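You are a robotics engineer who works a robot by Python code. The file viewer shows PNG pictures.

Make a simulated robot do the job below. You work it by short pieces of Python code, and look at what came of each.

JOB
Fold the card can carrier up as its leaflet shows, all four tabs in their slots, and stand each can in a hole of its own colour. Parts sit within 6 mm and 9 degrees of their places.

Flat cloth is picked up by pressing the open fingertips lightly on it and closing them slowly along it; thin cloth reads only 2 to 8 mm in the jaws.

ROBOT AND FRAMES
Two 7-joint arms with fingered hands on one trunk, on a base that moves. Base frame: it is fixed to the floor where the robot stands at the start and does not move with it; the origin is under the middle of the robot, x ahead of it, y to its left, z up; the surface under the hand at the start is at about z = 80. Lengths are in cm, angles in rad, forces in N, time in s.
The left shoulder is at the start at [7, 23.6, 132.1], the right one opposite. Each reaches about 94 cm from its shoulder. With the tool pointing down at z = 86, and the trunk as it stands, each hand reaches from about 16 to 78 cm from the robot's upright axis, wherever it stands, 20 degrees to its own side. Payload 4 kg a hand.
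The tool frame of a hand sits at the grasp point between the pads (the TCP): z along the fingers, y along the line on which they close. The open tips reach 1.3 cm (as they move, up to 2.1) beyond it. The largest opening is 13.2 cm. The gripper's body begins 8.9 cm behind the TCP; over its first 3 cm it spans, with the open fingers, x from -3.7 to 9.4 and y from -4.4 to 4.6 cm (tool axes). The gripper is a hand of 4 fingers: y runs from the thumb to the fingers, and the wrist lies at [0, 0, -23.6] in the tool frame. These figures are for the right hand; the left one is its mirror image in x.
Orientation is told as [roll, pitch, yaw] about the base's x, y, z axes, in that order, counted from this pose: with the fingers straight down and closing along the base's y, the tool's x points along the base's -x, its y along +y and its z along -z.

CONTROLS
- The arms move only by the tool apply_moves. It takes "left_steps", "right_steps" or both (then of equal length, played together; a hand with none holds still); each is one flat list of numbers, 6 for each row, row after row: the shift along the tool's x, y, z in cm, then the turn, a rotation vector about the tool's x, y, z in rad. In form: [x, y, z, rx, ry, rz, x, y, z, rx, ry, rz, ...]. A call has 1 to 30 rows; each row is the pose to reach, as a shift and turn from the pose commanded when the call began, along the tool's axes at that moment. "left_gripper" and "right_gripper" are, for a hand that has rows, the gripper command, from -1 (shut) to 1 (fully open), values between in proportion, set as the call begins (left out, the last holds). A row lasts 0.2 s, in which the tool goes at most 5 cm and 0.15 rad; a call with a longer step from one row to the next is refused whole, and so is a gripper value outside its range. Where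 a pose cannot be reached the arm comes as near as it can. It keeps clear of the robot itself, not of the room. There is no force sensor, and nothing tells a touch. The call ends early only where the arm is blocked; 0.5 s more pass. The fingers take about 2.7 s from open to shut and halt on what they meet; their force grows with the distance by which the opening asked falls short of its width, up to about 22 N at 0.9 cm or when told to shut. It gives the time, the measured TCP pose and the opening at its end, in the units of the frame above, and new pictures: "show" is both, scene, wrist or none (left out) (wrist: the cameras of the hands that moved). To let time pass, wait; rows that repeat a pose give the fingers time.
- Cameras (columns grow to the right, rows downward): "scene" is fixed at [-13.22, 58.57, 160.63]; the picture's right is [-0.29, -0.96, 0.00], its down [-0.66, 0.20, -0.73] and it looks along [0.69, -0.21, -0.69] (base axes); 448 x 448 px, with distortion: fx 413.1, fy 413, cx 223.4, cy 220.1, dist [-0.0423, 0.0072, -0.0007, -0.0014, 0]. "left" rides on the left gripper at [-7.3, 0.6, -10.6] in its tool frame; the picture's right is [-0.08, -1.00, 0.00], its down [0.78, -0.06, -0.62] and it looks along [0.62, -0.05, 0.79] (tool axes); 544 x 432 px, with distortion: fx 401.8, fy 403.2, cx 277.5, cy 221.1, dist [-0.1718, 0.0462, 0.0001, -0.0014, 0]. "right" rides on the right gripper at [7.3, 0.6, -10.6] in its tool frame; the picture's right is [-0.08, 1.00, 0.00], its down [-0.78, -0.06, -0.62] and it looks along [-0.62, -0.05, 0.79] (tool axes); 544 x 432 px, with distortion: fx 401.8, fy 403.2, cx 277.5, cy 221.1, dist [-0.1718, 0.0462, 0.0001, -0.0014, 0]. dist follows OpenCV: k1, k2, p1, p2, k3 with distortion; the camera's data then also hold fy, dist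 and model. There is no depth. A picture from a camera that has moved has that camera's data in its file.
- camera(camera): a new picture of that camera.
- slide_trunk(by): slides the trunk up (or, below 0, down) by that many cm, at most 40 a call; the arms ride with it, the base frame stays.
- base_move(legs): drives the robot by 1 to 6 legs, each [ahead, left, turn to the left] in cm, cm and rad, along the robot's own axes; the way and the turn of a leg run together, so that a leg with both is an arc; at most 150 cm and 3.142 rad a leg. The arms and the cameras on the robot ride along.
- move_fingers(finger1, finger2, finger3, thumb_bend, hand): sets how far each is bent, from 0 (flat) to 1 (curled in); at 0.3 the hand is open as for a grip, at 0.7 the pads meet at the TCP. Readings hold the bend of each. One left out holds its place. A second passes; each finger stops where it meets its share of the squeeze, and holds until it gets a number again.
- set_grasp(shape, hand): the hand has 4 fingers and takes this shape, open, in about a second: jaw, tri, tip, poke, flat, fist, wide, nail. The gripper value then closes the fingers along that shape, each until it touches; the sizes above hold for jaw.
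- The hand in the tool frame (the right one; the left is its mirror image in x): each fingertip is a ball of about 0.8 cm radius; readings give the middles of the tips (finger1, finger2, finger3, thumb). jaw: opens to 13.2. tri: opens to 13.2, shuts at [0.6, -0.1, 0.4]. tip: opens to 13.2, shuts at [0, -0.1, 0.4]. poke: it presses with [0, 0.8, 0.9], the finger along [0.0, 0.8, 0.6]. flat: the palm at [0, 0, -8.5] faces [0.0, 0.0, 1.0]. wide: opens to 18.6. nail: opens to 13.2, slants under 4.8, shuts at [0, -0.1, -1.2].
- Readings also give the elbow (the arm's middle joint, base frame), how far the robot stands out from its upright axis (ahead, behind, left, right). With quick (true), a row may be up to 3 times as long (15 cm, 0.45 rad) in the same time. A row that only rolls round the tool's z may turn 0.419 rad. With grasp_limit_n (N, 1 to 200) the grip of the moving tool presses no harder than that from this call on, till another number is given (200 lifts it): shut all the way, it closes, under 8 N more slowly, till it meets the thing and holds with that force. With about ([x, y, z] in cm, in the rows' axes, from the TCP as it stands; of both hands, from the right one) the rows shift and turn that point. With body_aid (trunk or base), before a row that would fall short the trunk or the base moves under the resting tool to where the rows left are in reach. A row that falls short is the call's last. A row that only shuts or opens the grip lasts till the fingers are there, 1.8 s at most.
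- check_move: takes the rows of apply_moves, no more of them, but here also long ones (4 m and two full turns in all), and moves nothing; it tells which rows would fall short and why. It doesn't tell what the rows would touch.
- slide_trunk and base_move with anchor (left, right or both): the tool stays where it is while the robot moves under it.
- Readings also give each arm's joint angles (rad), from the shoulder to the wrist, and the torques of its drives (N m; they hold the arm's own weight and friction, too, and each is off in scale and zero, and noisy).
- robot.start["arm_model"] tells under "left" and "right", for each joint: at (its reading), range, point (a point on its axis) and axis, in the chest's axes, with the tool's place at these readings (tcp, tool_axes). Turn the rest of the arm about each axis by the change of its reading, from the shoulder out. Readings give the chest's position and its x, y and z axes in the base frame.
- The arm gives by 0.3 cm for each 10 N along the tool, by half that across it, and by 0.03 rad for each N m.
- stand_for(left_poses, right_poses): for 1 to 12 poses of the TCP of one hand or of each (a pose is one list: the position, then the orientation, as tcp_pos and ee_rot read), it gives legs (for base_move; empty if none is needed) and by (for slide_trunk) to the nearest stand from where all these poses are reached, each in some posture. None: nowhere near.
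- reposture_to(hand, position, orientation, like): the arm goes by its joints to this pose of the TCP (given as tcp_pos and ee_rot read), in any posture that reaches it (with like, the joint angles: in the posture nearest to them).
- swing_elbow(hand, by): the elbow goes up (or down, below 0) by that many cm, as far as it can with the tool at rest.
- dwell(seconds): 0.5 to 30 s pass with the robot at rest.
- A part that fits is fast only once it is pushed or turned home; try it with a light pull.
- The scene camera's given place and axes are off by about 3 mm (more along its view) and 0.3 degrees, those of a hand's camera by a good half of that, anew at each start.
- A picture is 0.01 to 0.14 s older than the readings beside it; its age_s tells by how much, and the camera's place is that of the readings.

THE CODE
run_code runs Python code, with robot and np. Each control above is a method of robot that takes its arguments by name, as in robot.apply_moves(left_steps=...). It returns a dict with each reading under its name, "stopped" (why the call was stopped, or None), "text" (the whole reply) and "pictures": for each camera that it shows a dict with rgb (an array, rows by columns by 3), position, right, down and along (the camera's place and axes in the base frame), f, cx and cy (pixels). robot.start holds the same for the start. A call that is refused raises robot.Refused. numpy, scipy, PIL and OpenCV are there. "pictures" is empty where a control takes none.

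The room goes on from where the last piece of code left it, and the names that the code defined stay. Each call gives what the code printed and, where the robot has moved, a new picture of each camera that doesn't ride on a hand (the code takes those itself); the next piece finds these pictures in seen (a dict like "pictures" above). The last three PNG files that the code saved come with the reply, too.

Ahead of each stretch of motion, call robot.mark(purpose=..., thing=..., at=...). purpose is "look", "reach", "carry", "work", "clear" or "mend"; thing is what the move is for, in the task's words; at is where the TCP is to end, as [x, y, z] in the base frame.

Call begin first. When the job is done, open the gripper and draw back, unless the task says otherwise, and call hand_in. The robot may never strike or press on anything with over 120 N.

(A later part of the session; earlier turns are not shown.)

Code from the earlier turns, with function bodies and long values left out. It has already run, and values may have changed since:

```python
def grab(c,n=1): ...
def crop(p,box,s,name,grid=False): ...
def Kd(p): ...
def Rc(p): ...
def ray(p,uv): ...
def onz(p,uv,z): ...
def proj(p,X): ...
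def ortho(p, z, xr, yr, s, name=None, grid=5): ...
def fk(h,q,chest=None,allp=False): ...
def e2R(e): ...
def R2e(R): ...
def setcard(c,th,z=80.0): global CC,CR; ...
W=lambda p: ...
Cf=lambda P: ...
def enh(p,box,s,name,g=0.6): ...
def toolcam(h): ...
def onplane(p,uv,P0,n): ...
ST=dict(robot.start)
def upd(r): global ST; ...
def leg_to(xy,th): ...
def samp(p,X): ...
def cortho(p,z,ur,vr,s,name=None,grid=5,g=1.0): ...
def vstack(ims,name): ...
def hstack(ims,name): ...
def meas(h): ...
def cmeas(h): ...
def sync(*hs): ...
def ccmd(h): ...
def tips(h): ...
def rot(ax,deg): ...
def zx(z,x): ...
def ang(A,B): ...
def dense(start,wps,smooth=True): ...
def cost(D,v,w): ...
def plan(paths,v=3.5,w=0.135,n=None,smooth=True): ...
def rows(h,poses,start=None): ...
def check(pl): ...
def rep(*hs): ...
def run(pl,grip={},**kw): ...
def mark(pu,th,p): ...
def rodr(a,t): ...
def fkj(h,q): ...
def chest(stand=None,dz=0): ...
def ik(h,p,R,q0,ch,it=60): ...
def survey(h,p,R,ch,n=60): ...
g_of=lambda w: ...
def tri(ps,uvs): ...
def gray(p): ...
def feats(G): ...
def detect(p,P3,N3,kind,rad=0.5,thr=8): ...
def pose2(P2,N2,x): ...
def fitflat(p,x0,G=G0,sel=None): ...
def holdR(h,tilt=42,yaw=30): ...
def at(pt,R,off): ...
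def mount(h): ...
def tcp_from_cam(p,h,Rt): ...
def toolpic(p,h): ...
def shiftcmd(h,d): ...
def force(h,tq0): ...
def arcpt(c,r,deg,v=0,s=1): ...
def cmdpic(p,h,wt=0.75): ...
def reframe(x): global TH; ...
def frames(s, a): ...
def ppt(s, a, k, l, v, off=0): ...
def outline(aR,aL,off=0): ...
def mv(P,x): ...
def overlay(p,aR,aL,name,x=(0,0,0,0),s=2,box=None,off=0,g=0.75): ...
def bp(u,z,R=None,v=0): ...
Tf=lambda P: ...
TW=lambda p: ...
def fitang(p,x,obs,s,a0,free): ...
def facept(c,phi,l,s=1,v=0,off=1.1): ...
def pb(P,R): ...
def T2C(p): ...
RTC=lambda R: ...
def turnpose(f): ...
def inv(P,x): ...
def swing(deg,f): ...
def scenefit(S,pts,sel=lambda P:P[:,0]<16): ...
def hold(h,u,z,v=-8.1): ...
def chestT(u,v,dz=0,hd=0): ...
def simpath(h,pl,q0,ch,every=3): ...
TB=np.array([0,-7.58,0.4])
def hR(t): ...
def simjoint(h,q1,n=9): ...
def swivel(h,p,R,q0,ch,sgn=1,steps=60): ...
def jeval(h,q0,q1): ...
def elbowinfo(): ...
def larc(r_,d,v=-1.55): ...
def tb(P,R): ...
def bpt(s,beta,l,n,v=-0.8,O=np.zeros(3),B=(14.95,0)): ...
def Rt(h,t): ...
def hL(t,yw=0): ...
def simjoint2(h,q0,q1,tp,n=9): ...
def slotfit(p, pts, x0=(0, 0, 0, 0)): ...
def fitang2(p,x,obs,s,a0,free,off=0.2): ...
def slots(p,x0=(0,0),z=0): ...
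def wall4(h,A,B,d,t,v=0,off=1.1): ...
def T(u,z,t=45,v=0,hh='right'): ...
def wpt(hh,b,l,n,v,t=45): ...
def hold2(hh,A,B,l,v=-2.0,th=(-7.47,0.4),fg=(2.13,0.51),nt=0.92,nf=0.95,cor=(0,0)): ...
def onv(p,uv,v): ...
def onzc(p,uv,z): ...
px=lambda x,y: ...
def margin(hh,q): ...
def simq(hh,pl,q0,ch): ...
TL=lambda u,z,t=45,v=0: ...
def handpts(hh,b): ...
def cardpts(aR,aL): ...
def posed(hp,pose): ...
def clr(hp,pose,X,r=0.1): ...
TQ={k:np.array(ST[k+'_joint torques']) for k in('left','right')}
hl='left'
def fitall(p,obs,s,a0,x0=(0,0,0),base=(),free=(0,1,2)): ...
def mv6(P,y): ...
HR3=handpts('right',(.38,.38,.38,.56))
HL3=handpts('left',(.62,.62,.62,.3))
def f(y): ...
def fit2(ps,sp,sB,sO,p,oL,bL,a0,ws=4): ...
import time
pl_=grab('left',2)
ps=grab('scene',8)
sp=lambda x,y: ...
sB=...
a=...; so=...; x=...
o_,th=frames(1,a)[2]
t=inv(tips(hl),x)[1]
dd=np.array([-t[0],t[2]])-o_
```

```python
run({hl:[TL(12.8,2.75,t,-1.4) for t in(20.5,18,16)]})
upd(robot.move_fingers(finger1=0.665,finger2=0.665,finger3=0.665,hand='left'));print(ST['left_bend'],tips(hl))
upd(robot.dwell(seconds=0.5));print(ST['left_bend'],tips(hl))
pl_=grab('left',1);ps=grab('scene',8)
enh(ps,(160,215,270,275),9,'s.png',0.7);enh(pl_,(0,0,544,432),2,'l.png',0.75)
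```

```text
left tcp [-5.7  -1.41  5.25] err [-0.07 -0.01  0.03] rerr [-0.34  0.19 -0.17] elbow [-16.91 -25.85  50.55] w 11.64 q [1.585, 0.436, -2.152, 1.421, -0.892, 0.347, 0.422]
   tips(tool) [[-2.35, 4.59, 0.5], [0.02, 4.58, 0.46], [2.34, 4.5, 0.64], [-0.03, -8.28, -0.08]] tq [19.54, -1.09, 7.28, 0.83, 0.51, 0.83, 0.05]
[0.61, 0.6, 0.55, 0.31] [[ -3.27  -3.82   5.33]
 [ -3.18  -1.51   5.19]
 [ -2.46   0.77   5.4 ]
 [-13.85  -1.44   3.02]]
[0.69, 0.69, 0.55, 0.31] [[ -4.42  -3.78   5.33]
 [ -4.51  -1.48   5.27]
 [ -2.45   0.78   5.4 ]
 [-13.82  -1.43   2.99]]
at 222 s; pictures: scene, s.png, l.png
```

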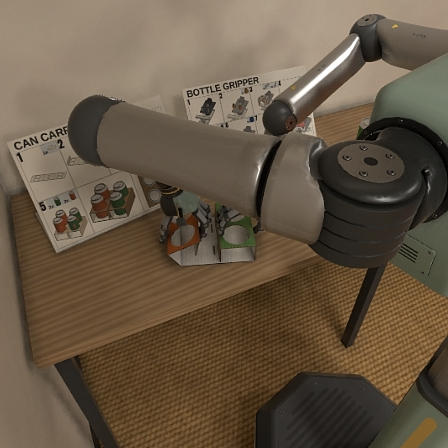

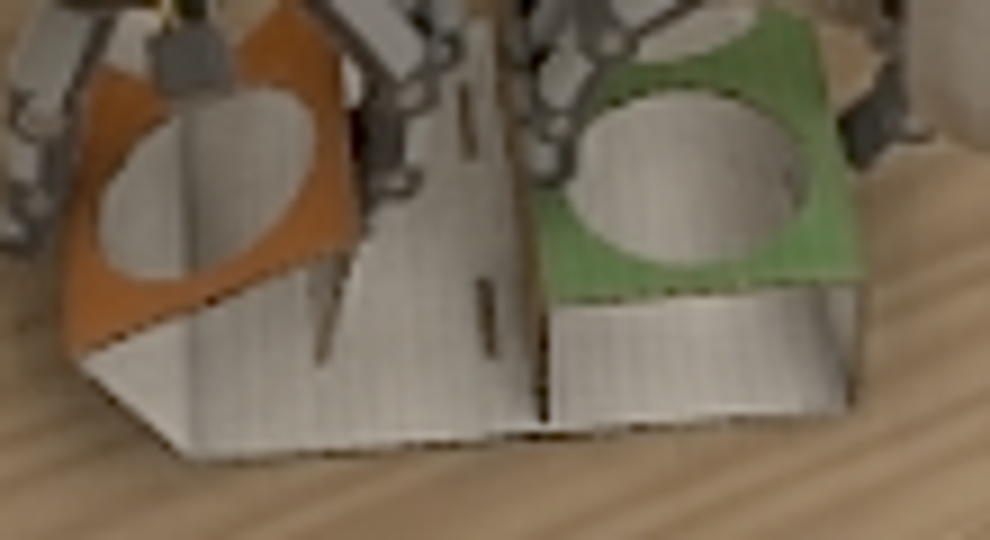

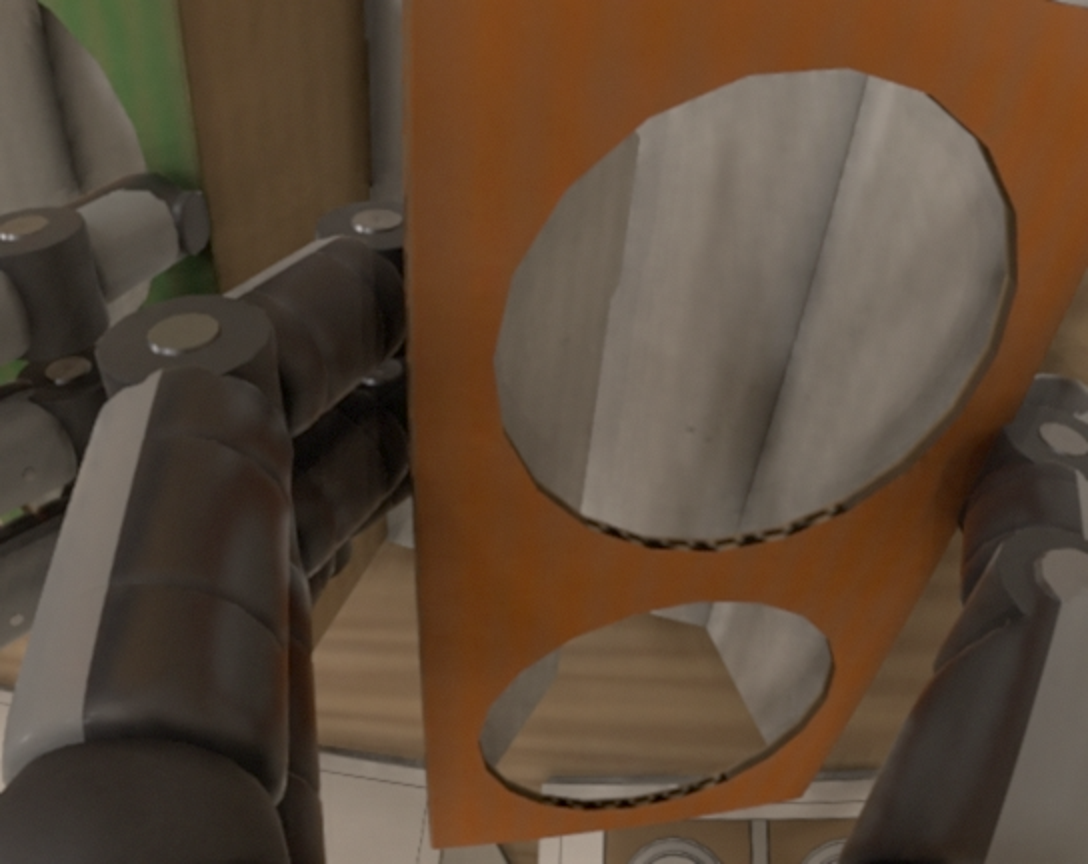

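```python
x,a,so=fit2(ps,sp,sB,[((78,360),(1,0,-8.6)),((357,246),(1,8.8,-8.6)),((321,366),(2,5.33,-8.33))],pl_,[((803,796),(1,0,8.6),1),((433,848),(1,8.8,8.6),1),((1017,260),(1,0.95,-4.1),np.array([1,.1])),((495,370),(1,7.85,-4.1),np.array([1,.1])),((617,288),(2,5.63,-2.75),np.array([1,.2]))],[((710,626),(-9.4,8.6,0))],[55,97,130])
```

```text
[-0.121, -0.228, -0.008, 57.767, 97.877, 130.276, 0.144, 1.068] [ 1.26  1.08  0.61  0.04  0.61  3.19 -0.97 -1.33  2.68 -2.25  0.36  1.21 -3.46 -2.19  0.53 -1.63 -1.51  1.29  2.14  4.09 -1.84  0.23 -0.68  3.71
  0.49 -2.19 -0.61 -2.85  0.37 -2.35]
at 222 s; pictures: none, as the robot has not moved
```

```python
reframe([-0.1,-0.1,-0.005,0])
upd(robot.move_fingers(finger1=0.49,finger2=0.49,finger3=0.49,hand='left'))
wp=[TL(12.7,2.9,24,-1.3),TL(12.3,3.2,33,-1.3),wpt(hl,66,4.3,-0.8,-1.3,37),wpt(hl,72,4.3,-0.75,-1.3,37)]
mark('work','left tabs into their slots',TL(10.3,4.2,16,-1.3)[0])
run(plan({hl:wp},v=1.5,w=0.1))
upd(robot.move_fingers(finger1=0.62,finger2=0.62,finger3=0.62,hand='left'));print(ST['left_bend'],ST['left_fingertips'],tips(hl))
pl_=grab('left',1);ps=grab('scene',8);pl_=grab('left',2)
enh(ps,(160,215,270,275),9,'s.png',0.7);overlay(pl_,[88,91.5,90],[72,96.5,85],'l.png',off=0.2)
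```

```text
left tcp [-5.55 -1.42  8.82] err [ 0.08 -0.12  0.08] rerr [-0.17 -0.01  0.06] elbow [-17.27 -27.67  49.43] w 11.64 q [1.564, 0.483, -2.152, 1.229, -0.848, 0.806, 0.271]
   tips(tool) [[-2.29, 4.29, 0.5], [-0.01, 4.2, 0.56], [2.28, 4.18, 0.46], [0.0, -8.69, -0.22]] tq [21.67, -0.51, 7.38, -0.73, 0.29, 1.2, 0.12]
[0.62, 0.62, 0.62, 0.31] [[-2.31, 2.09, 0.48], [0.01, 2.18, 0.64], [2.27, 2.19, 0.62], [0.11, -8.66, -0.26]] [[ -3.6   -3.69   9.68]
 [ -3.44  -1.37   9.6 ]
 [ -3.45   0.89   9.62]
 [-12.64  -1.32   3.79]]
at 226 s; pictures: scene, s.png, l.png
```

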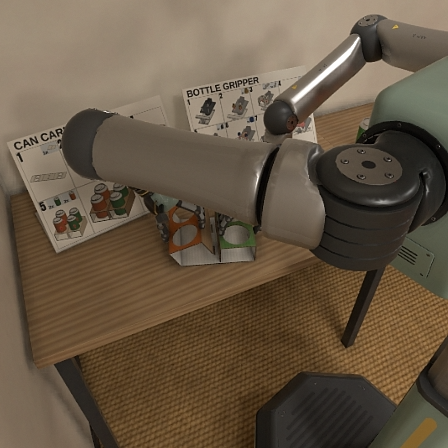

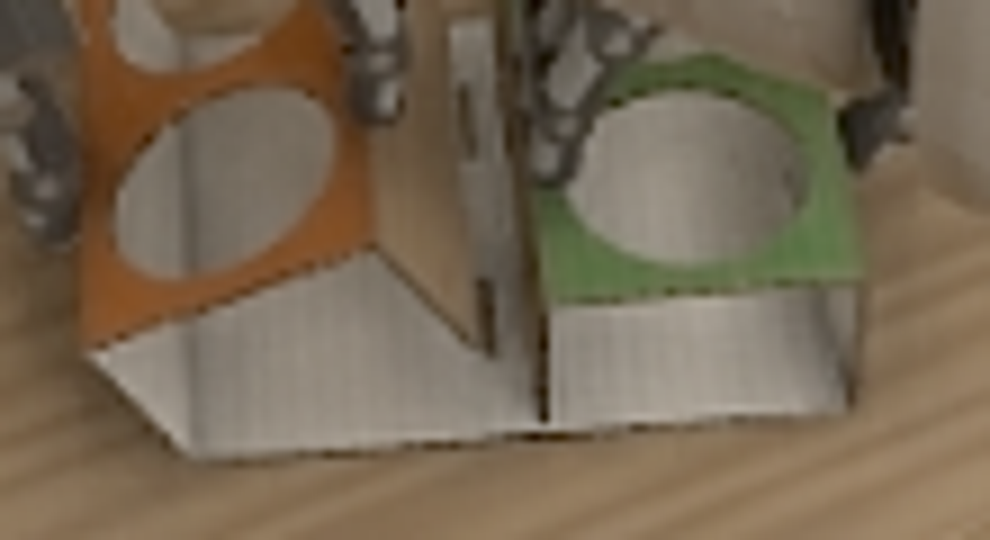

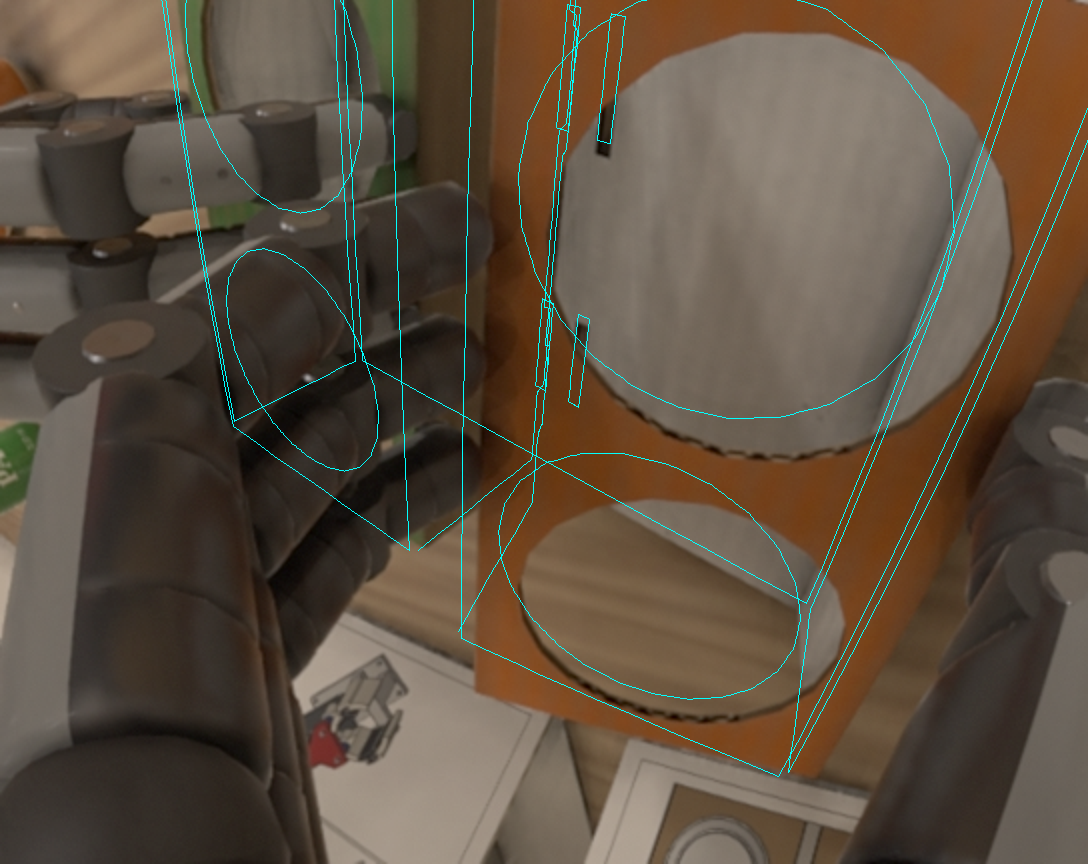

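```python
upd(robot.move_fingers(thumb_bend=0.33,hand='left'));print(ST['left_bend'],ST['left_fingertips'],tips(hl))
time.sleep(0.5)
ps=grab('scene',8);pl_=grab('left',3)
enh(ps,(160,215,270,275),9,'s.png',0.7);overlay(pl_,[88,91.5,90],[76,96.5,85],'l.png',off=0.2,x=(0,0.2,0,0))
```

```text
[0.62, 0.62, 0.62, 0.32] [[-2.31, 2.09, 0.48], [0.01, 2.18, 0.64], [2.28, 2.06, 0.58], [-0.03, -8.04, 0.11]] [[ -3.65  -3.69   9.72]
 [ -3.48  -1.37   9.64]
 [ -3.62   0.89   9.61]
 [-11.96  -1.44   3.91]]
at 227 s; pictures: scene, s.png, l.png
```

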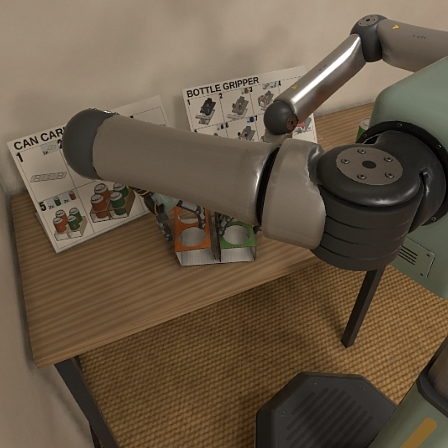

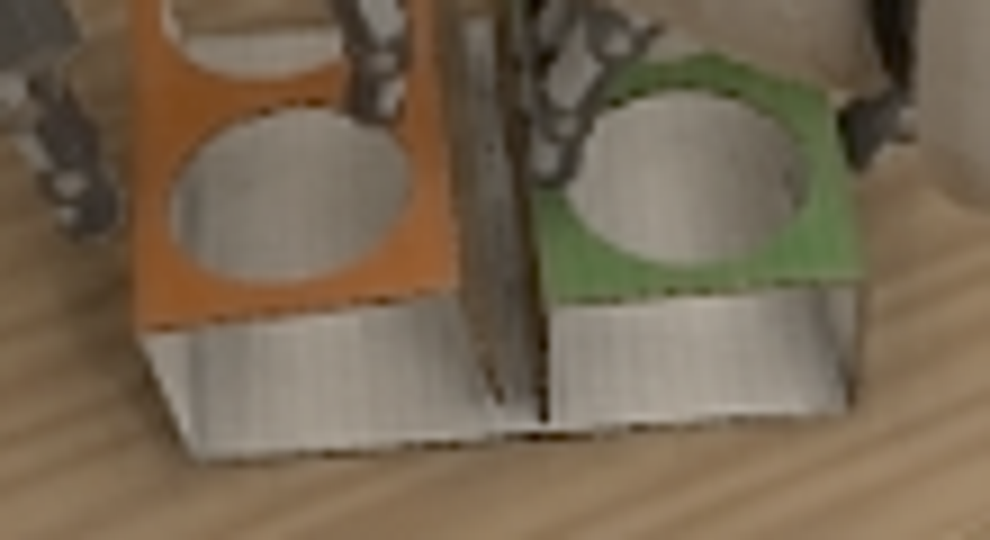

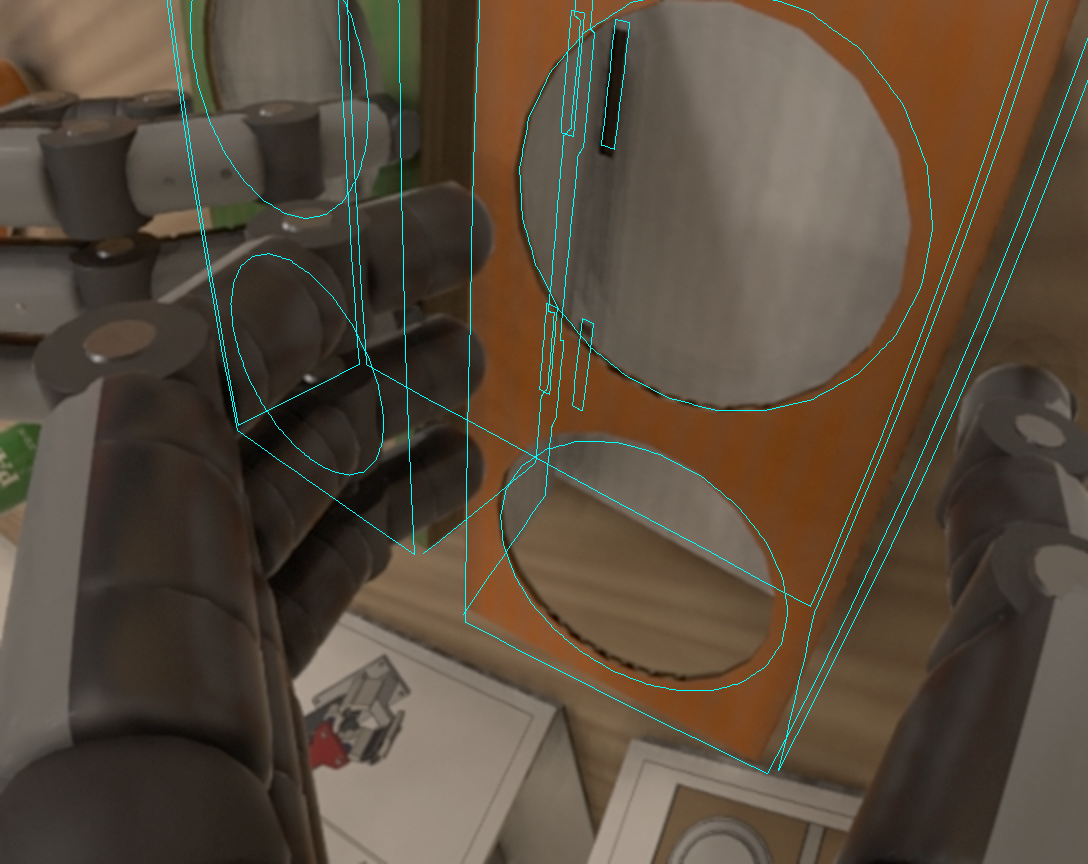

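```python
x,a,so=fit2(ps,sp,sB[:-1],[((137,334),(1,0,-8.6)),((459,289),(1,8.8,-8.6)),((500,405),(2,5.33,-8.33))],pl_,[((759,759),(1,0,8.6),1),((468,611),(1,8.8,8.6),1),((910,220),(1,0.95,-4.1),np.array([1,.1])),((518,170),(1,7.85,-4.1),np.array([1,.1]))],[((606,156),(-.65,-2.55,0))],[79,96,85])
print(ppt(-1,a,2,5.63,0,0.1))
pl_=grab('left',6);enh(pl_,(260,0,340,190),6,'l.png',0.55)
P,R=ccmd(hl);print(P+R@TB,Cf(pl_['position']))
```

```text
[-0.03, 0.216, -0.001, 78.415, 96.571, 83.792, 0.096, 0.733] [ 0.76  1.29  0.05 -0.29  0.09  3.11 -1.5  -1.42  2.1  -2.59 -0.54 -0.86 -1.06 -0.11  0.15  0.67 -0.23  5.76 -1.05 -0.3  -1.72  3.16  0.37 -0.41
  1.32 -4.22]
[-0.55  0.    0.7 ]
[-11.44  -1.3    3.86] [-11.39  -8.6   17.41]
at 227 s; pictures: l.png
```

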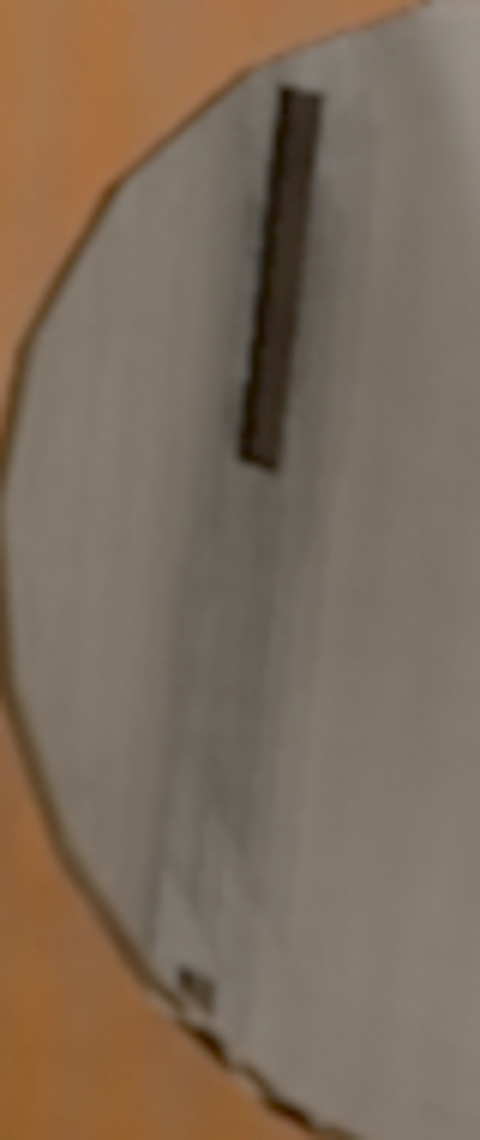

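```python
reframe([-0.03,0.2,0,0])
P,R=ccmd(hl);t0=P+R@TB
run({hl:[tb(t0+[d,0,0.04*i],Rt(hl,t)) for i,(d,t) in enumerate(((0.08,35.5),(0.18,33),(0.28,30.5),(0.36,29)))]});print(ST['left_bend'],ST['left_fingertips'],tips(hl))
ps=grab('scene',8);pl_=grab('left',5)
enh(ps,(160,215,270,275),9,'s.png',0.7);overlay(pl_,[88,91.5,90],[83,96.5,84],'l.png',off=0.2)
enh(pl_,(220,0,320,200),5,'l2.png',0.55)
```

```text
left tcp [-4.55 -1.6   7.92] err [ 0.07 -0.1  -0.08] rerr [-0.11  0.24  0.12] elbow [-17.3  -28.04  50.39] w 8.7 q [1.59, 0.489, -2.133, 1.36, -0.862, 0.602, 0.351]
   tips(tool) [[-2.31, 2.09, 0.48], [-0.01, 2.22, 0.53], [2.28, 2.06, 0.58], [0.05, -7.73, 0.33]] tq [20.63, 0.07, 7.49, -0.68, 0.36, 0.65, 0.13]
[0.62, 0.62, 0.62, 0.31] [[-2.31, 2.09, 0.48], [-0.01, 2.22, 0.53], [2.28, 2.06, 0.58], [0.05, -7.73, 0.33]] [[ -2.48  -3.9    8.51]
 [ -2.35  -1.6    8.52]
 [ -2.47   0.69   8.4 ]
 [-11.17  -1.57   3.91]]
at 228 s; pictures: scene, s.png, l.png, l2.png
```

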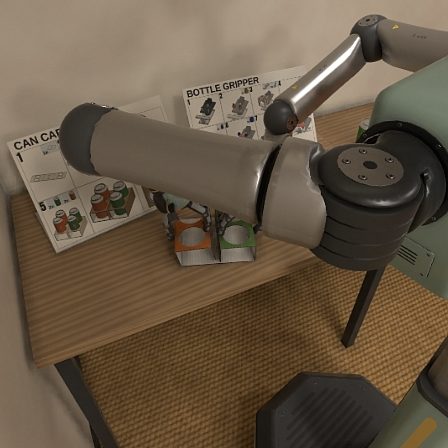

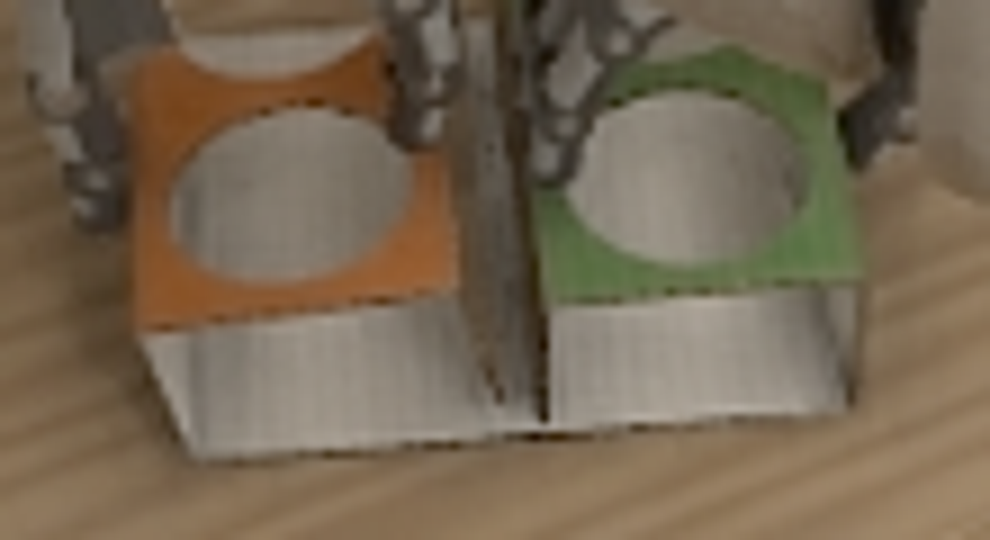

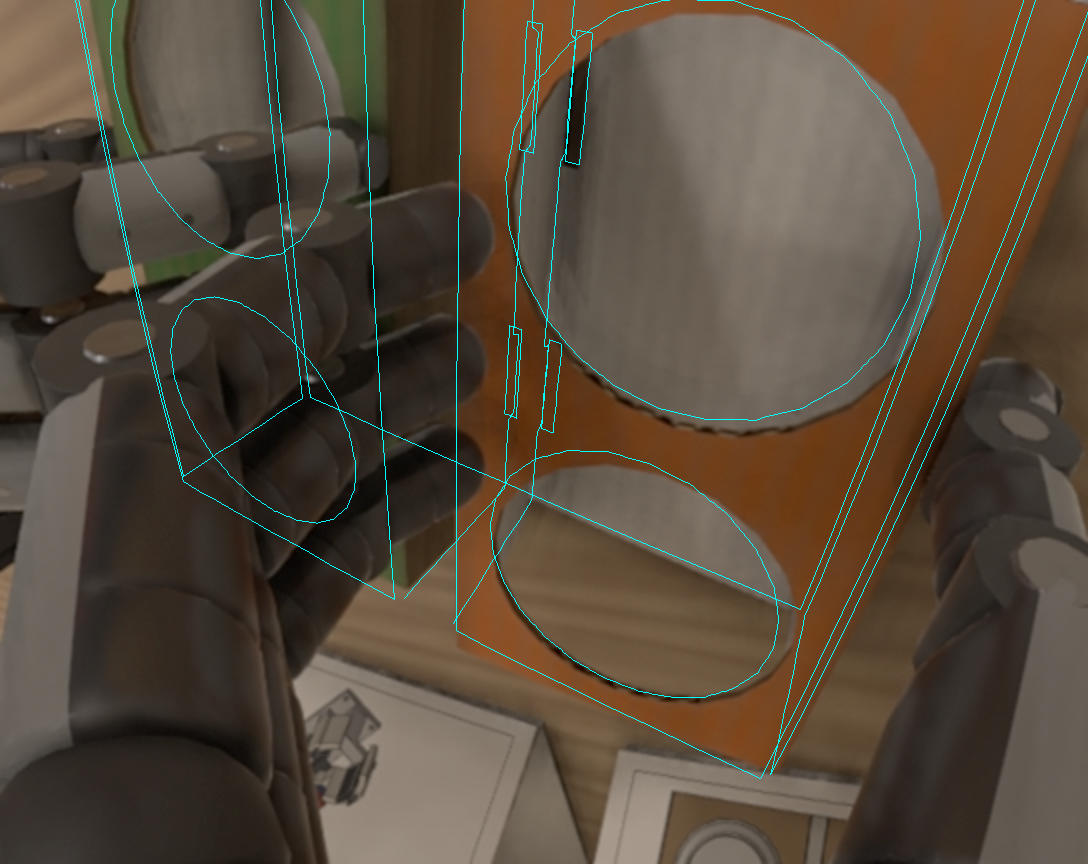

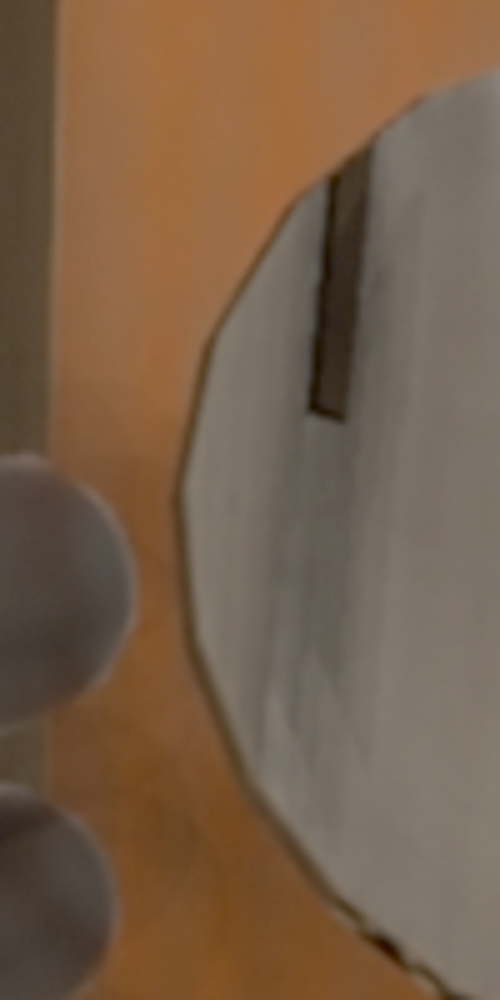

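```python
P,R=ccmd(hl);t0=P+R@TB
run({hl:[tb(t0+[d,0,0.04*i],Rt(hl,t)) for i,(d,t) in enumerate(((0.12,28),(0.27,26.5),(0.42,25),(0.52,24)))]});print(ST['left_bend'],ST['left_fingertips'],tips(hl))
ps=grab('scene',8);pl_=grab('left',5)
enh(ps,(160,215,270,275),9,'s.png',0.7);overlay(pl_,[88,91.5,90],[83,96.5,84],'l.png',off=0.2)
enh(pl_,(220,0,320,200),5,'l2.png',0.55)
```

```text
left tcp [-3.94 -1.53  7.44] err [-0.17 -0.03 -0.11] rerr [-0.17  0.39  0.17] elbow [-17.01 -27.81  51.05] w 8.55 q [1.606, 0.476, -2.128, 1.429, -0.878, 0.483, 0.407]
   tips(tool) [[-2.31, 2.09, 0.48], [-0.01, 2.22, 0.53], [2.28, 2.06, 0.58], [-0.02, -7.63, 0.3]] tq [19.53, -1.48, 8.32, 0.68, 0.69, 0.94, 0.05]
[0.62, 0.62, 0.62, 0.32] [[-2.31, 2.09, 0.48], [-0.01, 2.22, 0.53], [2.28, 2.06, 0.58], [-0.02, -7.63, 0.3]] [[ -1.83  -3.83   7.84]
 [ -1.7   -1.53   7.84]
 [ -1.83   0.76   7.73]
 [-10.81  -1.58   4.11]]
at 229 s; pictures: scene, s.png, l.png, l2.png
```

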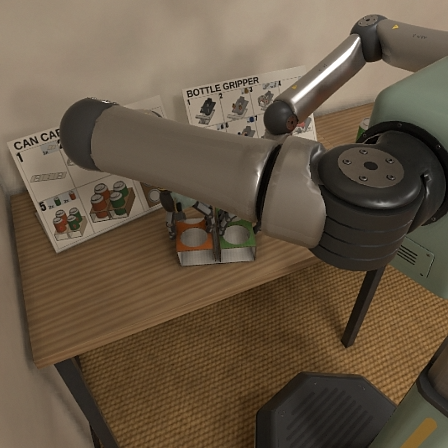

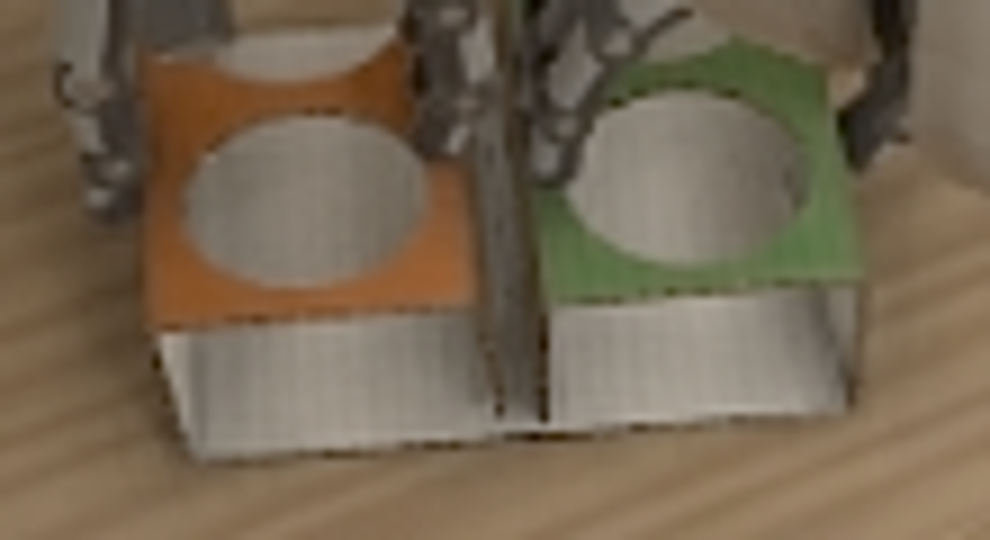

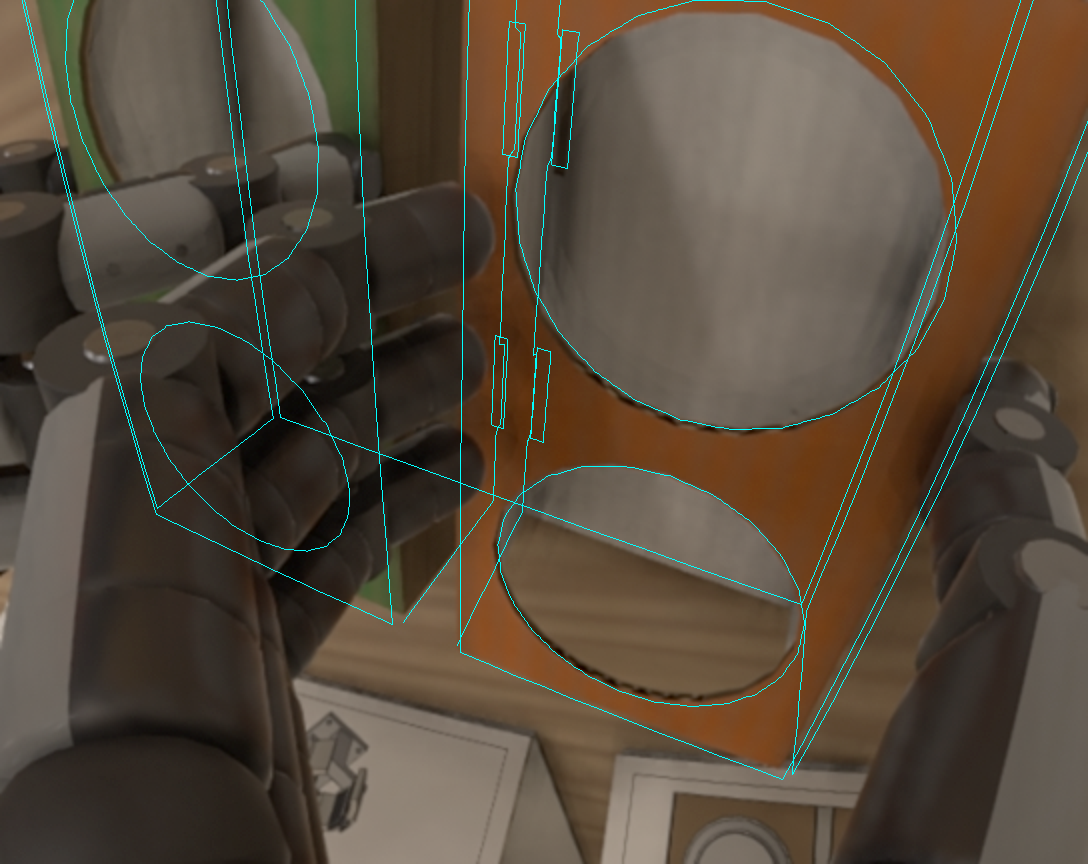

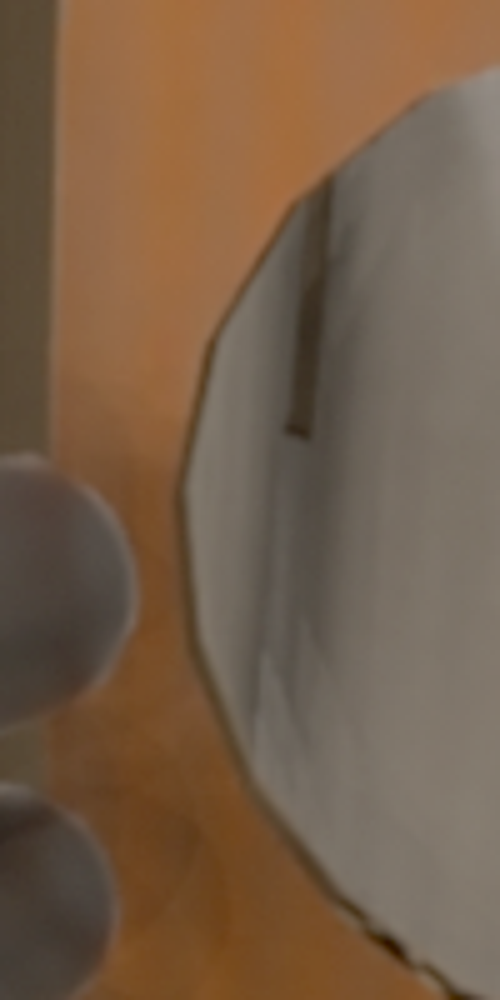

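```python
upd(robot.move_fingers(finger1=0.655,finger2=0.655,finger3=0.655,hand='left'));print(ST['left_bend'],ST['left_fingertips'])
ft=np.array(ST['left_fingertips']);kwl=dict(th=tuple(ft[3,1:]),fg=(ft[:3,1].mean(),ft[:3,2].mean()),v=-1.5,cor=(-0.05,0.08))
S=((80.5,94,4.2),(79,97,4.2),(79.3,98.3,4.2),(80.3,98.6,4.2))
PRh=posed(HR3,cmeas('right'))
for A,B,l in S+((89,92,4.2),): o=hold2(hl,A,B,l,**kwl);print(A,B,o[1:3],'hand gap %.1f'%clr(HL3,o[0],PRh,.95))
run({hl:[hold2(hl,A,B,l,**kwl)[0] for A,B,l in S]});print(ST['left_bend'],tips(hl))
ps=grab('scene',8);pl_=grab('left',5)
enh(ps,(160,215,270,275),9,'s.png',0.7);overlay(pl_,[88,91.5,90],[80.3,98.6,84],'l.png',off=0.2)
enh(pl_,(220,0,320,200),5,'l2.png',0.55)
```

```text
[0.65, 0.65, 0.65, 0.35] [[-2.26, 1.66, 0.52], [-0.03, 1.67, 0.47], [2.31, 1.63, 0.47], [0.01, -7.64, 0.15]]
80.5 94 (8.171166310036394, np.float64(22.281629391165914)) hand gap 1.4
79 97 (8.235228357491101, np.float64(21.044035190594627)) hand gap 1.3
79.3 98.3 (8.263906674534695, np.float64(19.54999679173558)) hand gap 1.2
80.3 98.6 (8.27060188653178, np.float64(18.273773723063716)) hand gap 0.9
89 92 (8.130146554827375, np.float64(15.593146606143302)) hand gap 0.1
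left tcp [-3.64 -1.51  6.88] err [ 0.12 -0.01  0.28] rerr [-0.06 -0.12 -0.11] elbow [-16.37 -26.83  51.28] w 8.0 q [1.614, 0.45, -2.135, 1.471, -0.892, 0.38, 0.45]
   tips(tool) [[-2.26, 1.66, 0.52], [-0.03, 1.67, 0.47], [2.33, 1.59, 0.43], [0.01, -7.49, 0.34]] tq [17.28, -0.55, 6.12, -1.06, 0.8, -0.3, 0.06]
[0.65, 0.66, 0.65, 0.34] [[ -1.9   -3.78   6.91]
 [ -1.91  -1.55   6.96]
 [ -1.99   0.81   6.97]
 [-10.64  -1.49   4.19]]
at 232 s; pictures: scene, s.png, l.png, l2.png
```

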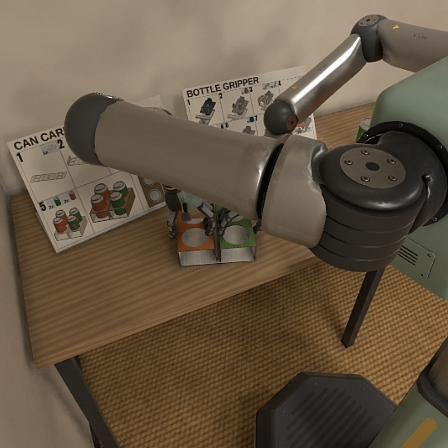

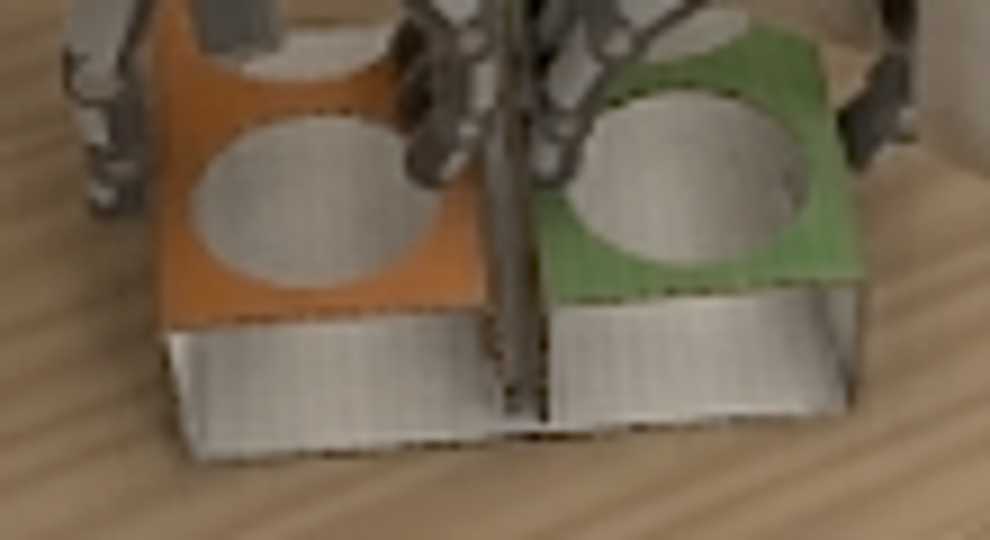

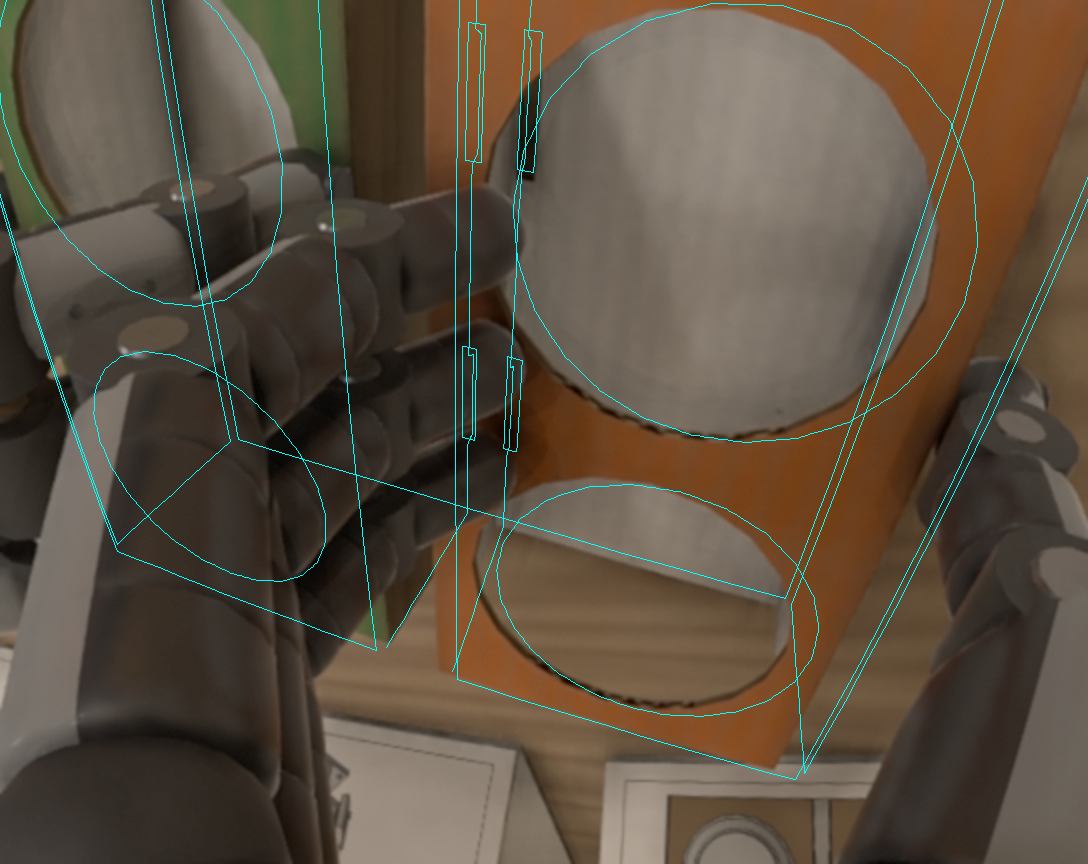

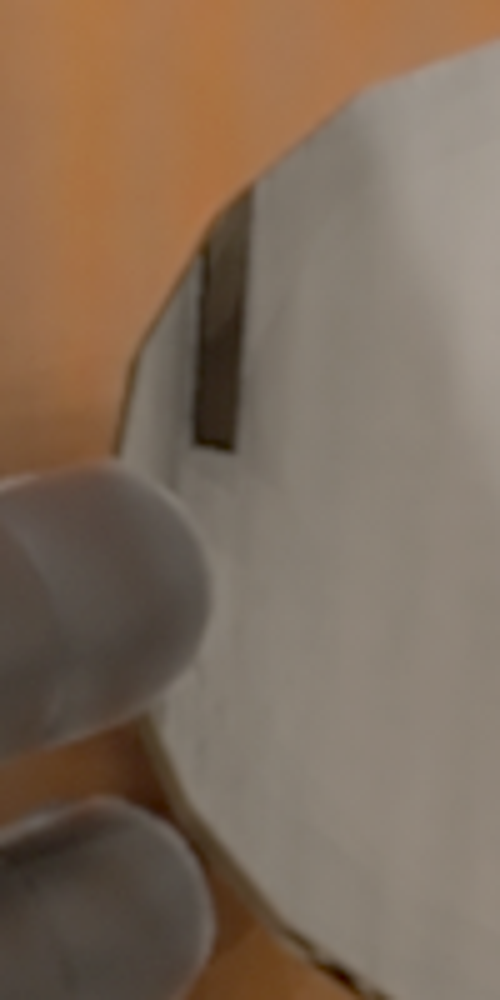

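```python
def byf(uf,zf,t,fg=(1.64,0.47),v=-1.5):
    R=Rt(hl,t);return (at([-uf,v,zf],R,[0,*fg]),R)
wp=[byf(2.3,7.5,21),byf(2.9,7.9,23),byf(3.05,7.7,22),byf(3.05,7.3,20.5),byf(3.05,6.95,19.5)]
print([(p+R@np.array([0,-7.49,.34]))[[0,2]] for p,R in wp])
run({hl:wp});print(ST['left_bend'],tips(hl))
ps=grab('scene',8);pl_=grab('left',5)
enh(ps,(160,215,270,275),9,'s.png',0.7);overlay(pl_,[88,91.5,90],[79,98.6,84],'l.png',off=0.2)
enh(pl_,(220,0,320,200),5,'l2.png',0.55)
```

```text
[array([-10.87,   4.35]), array([-11.36,   4.45]), array([-11.56,   4.4 ]), array([-11.65,   4.22]), array([-11.7 ,   4.02])]
left tcp [-4.74 -1.55  6.88] err [ 0.01 -0.05  0.03] rerr [ 0.17 -0.32 -0.17] elbow [-16.87 -27.17  50.95] w 7.99 q [1.609, 0.468, -2.135, 1.447, -0.89, 0.414, 0.415]
   tips(tool) [[-2.26, 1.66, 0.52], [-0.03, 1.67, 0.47], [2.33, 1.62, 0.6], [0.01, -7.49, 0.34]] tq [19.35, 0.27, 6.7, -0.92, 0.2, 0.21, -0.02]
[0.65, 0.65, 0.65, 0.34] [[ -3.01  -3.82   6.95]
 [ -3.01  -1.59   7.  ]
 [ -3.01   0.77   6.87]
 [-11.67  -1.51   4.02]]
at 234 s; pictures: scene, s.png, l.png, l2.png
```

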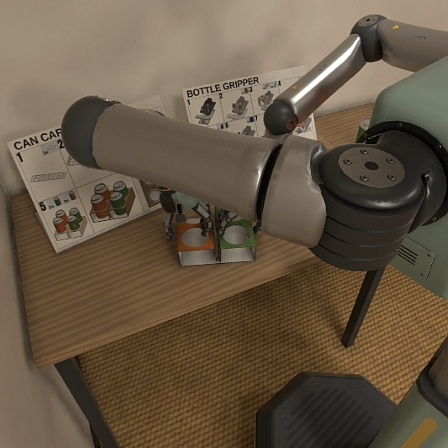

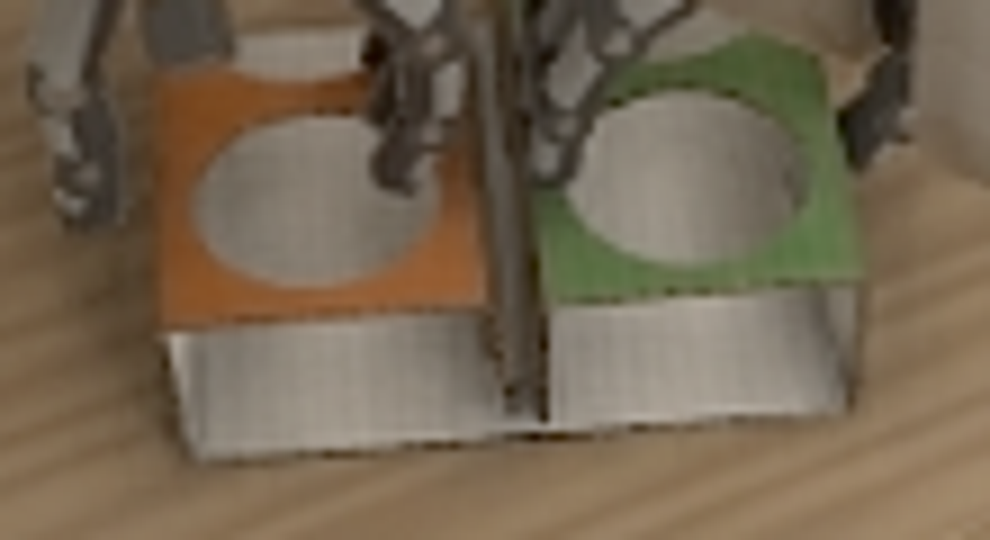

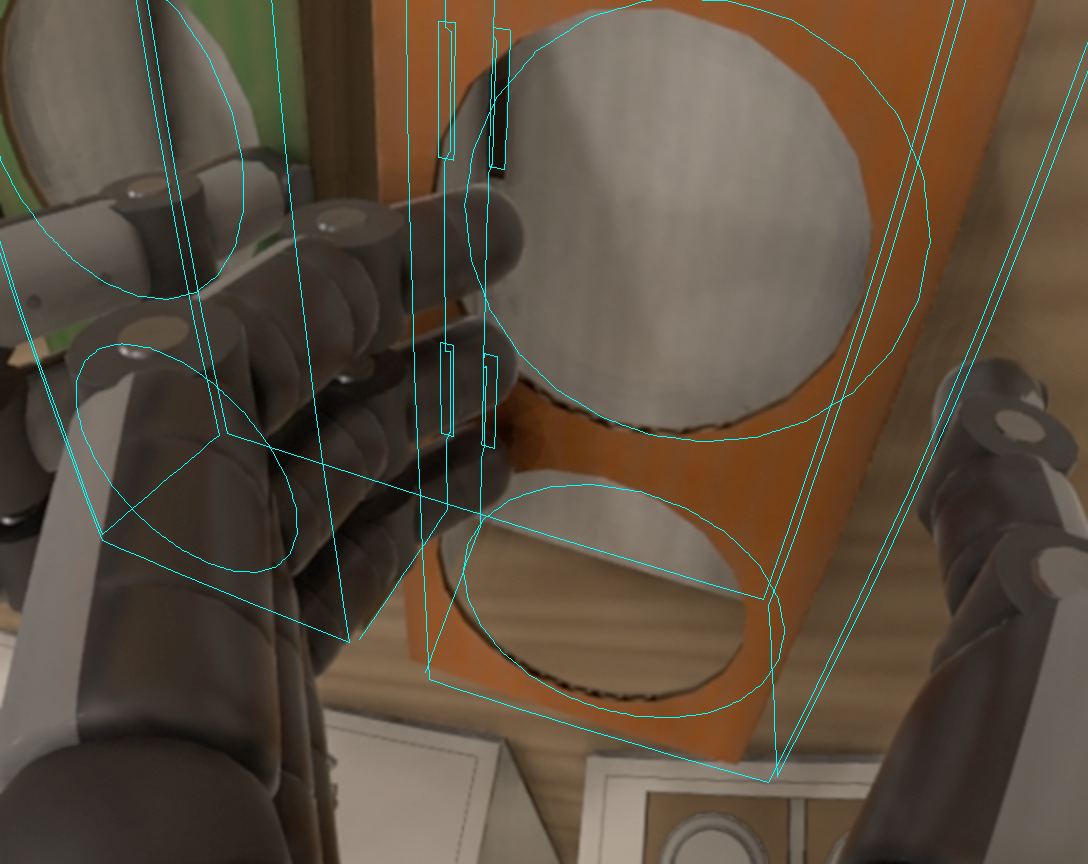

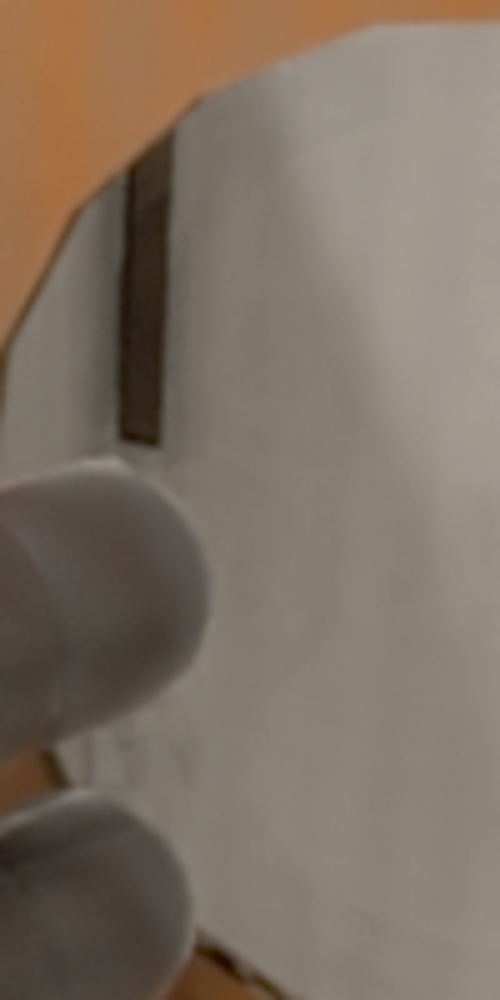

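```python
TQ[hl]=np.array(ST['left_joint torques']);ps0=ps
wp=[byf(2.45,7.0,19.5),byf(2.3,6.7,19.5),byf(2.3,6.4,19.5),byf(2.55,6.4,19.5),byf(2.85,6.4,19.5),byf(3.1,6.4,19.5)]
run({hl:wp});print(ST['left_bend'],tips(hl),force(hl,TQ[hl]))
ps=grab('scene',8);pl_=grab('left',5)
enh(ps,(160,215,270,275),9,'s.png',0.7);overlay(pl_,[88,91.5,90],[80.8,98.3,78],'l.png',off=0.2)
enh(pl_,(220,0,320,200),5,'l2.png',0.55)
```

```text
left tcp [-4.67 -1.48  6.7 ] err [0.13 0.02 0.4 ] rerr [ 0.51 -0.9  -0.34] elbow [-16.99 -27.27  50.85] w 7.99 q [1.6, 0.468, -2.131, 1.431, -0.885, 0.426, 0.4]
   tips(tool) [[-2.26, 1.66, 0.52], [0.02, 1.8, 0.61], [2.32, 1.89, 0.66], [0.01, -7.49, 0.34]] tq [14.83, -0.87, 3.69, -1.17, 0.22, -0.87, 0.13]
[0.65, 0.64, 0.63, 0.34] [[ -2.95  -3.75   6.77]
 [ -2.77  -1.47   6.76]
 [ -2.66   0.83   6.76]
 [-11.58  -1.4    3.77]] [-0.5  -2.49 12.07]
at 235 s; pictures: scene, s.png, l.png, l2.png
```

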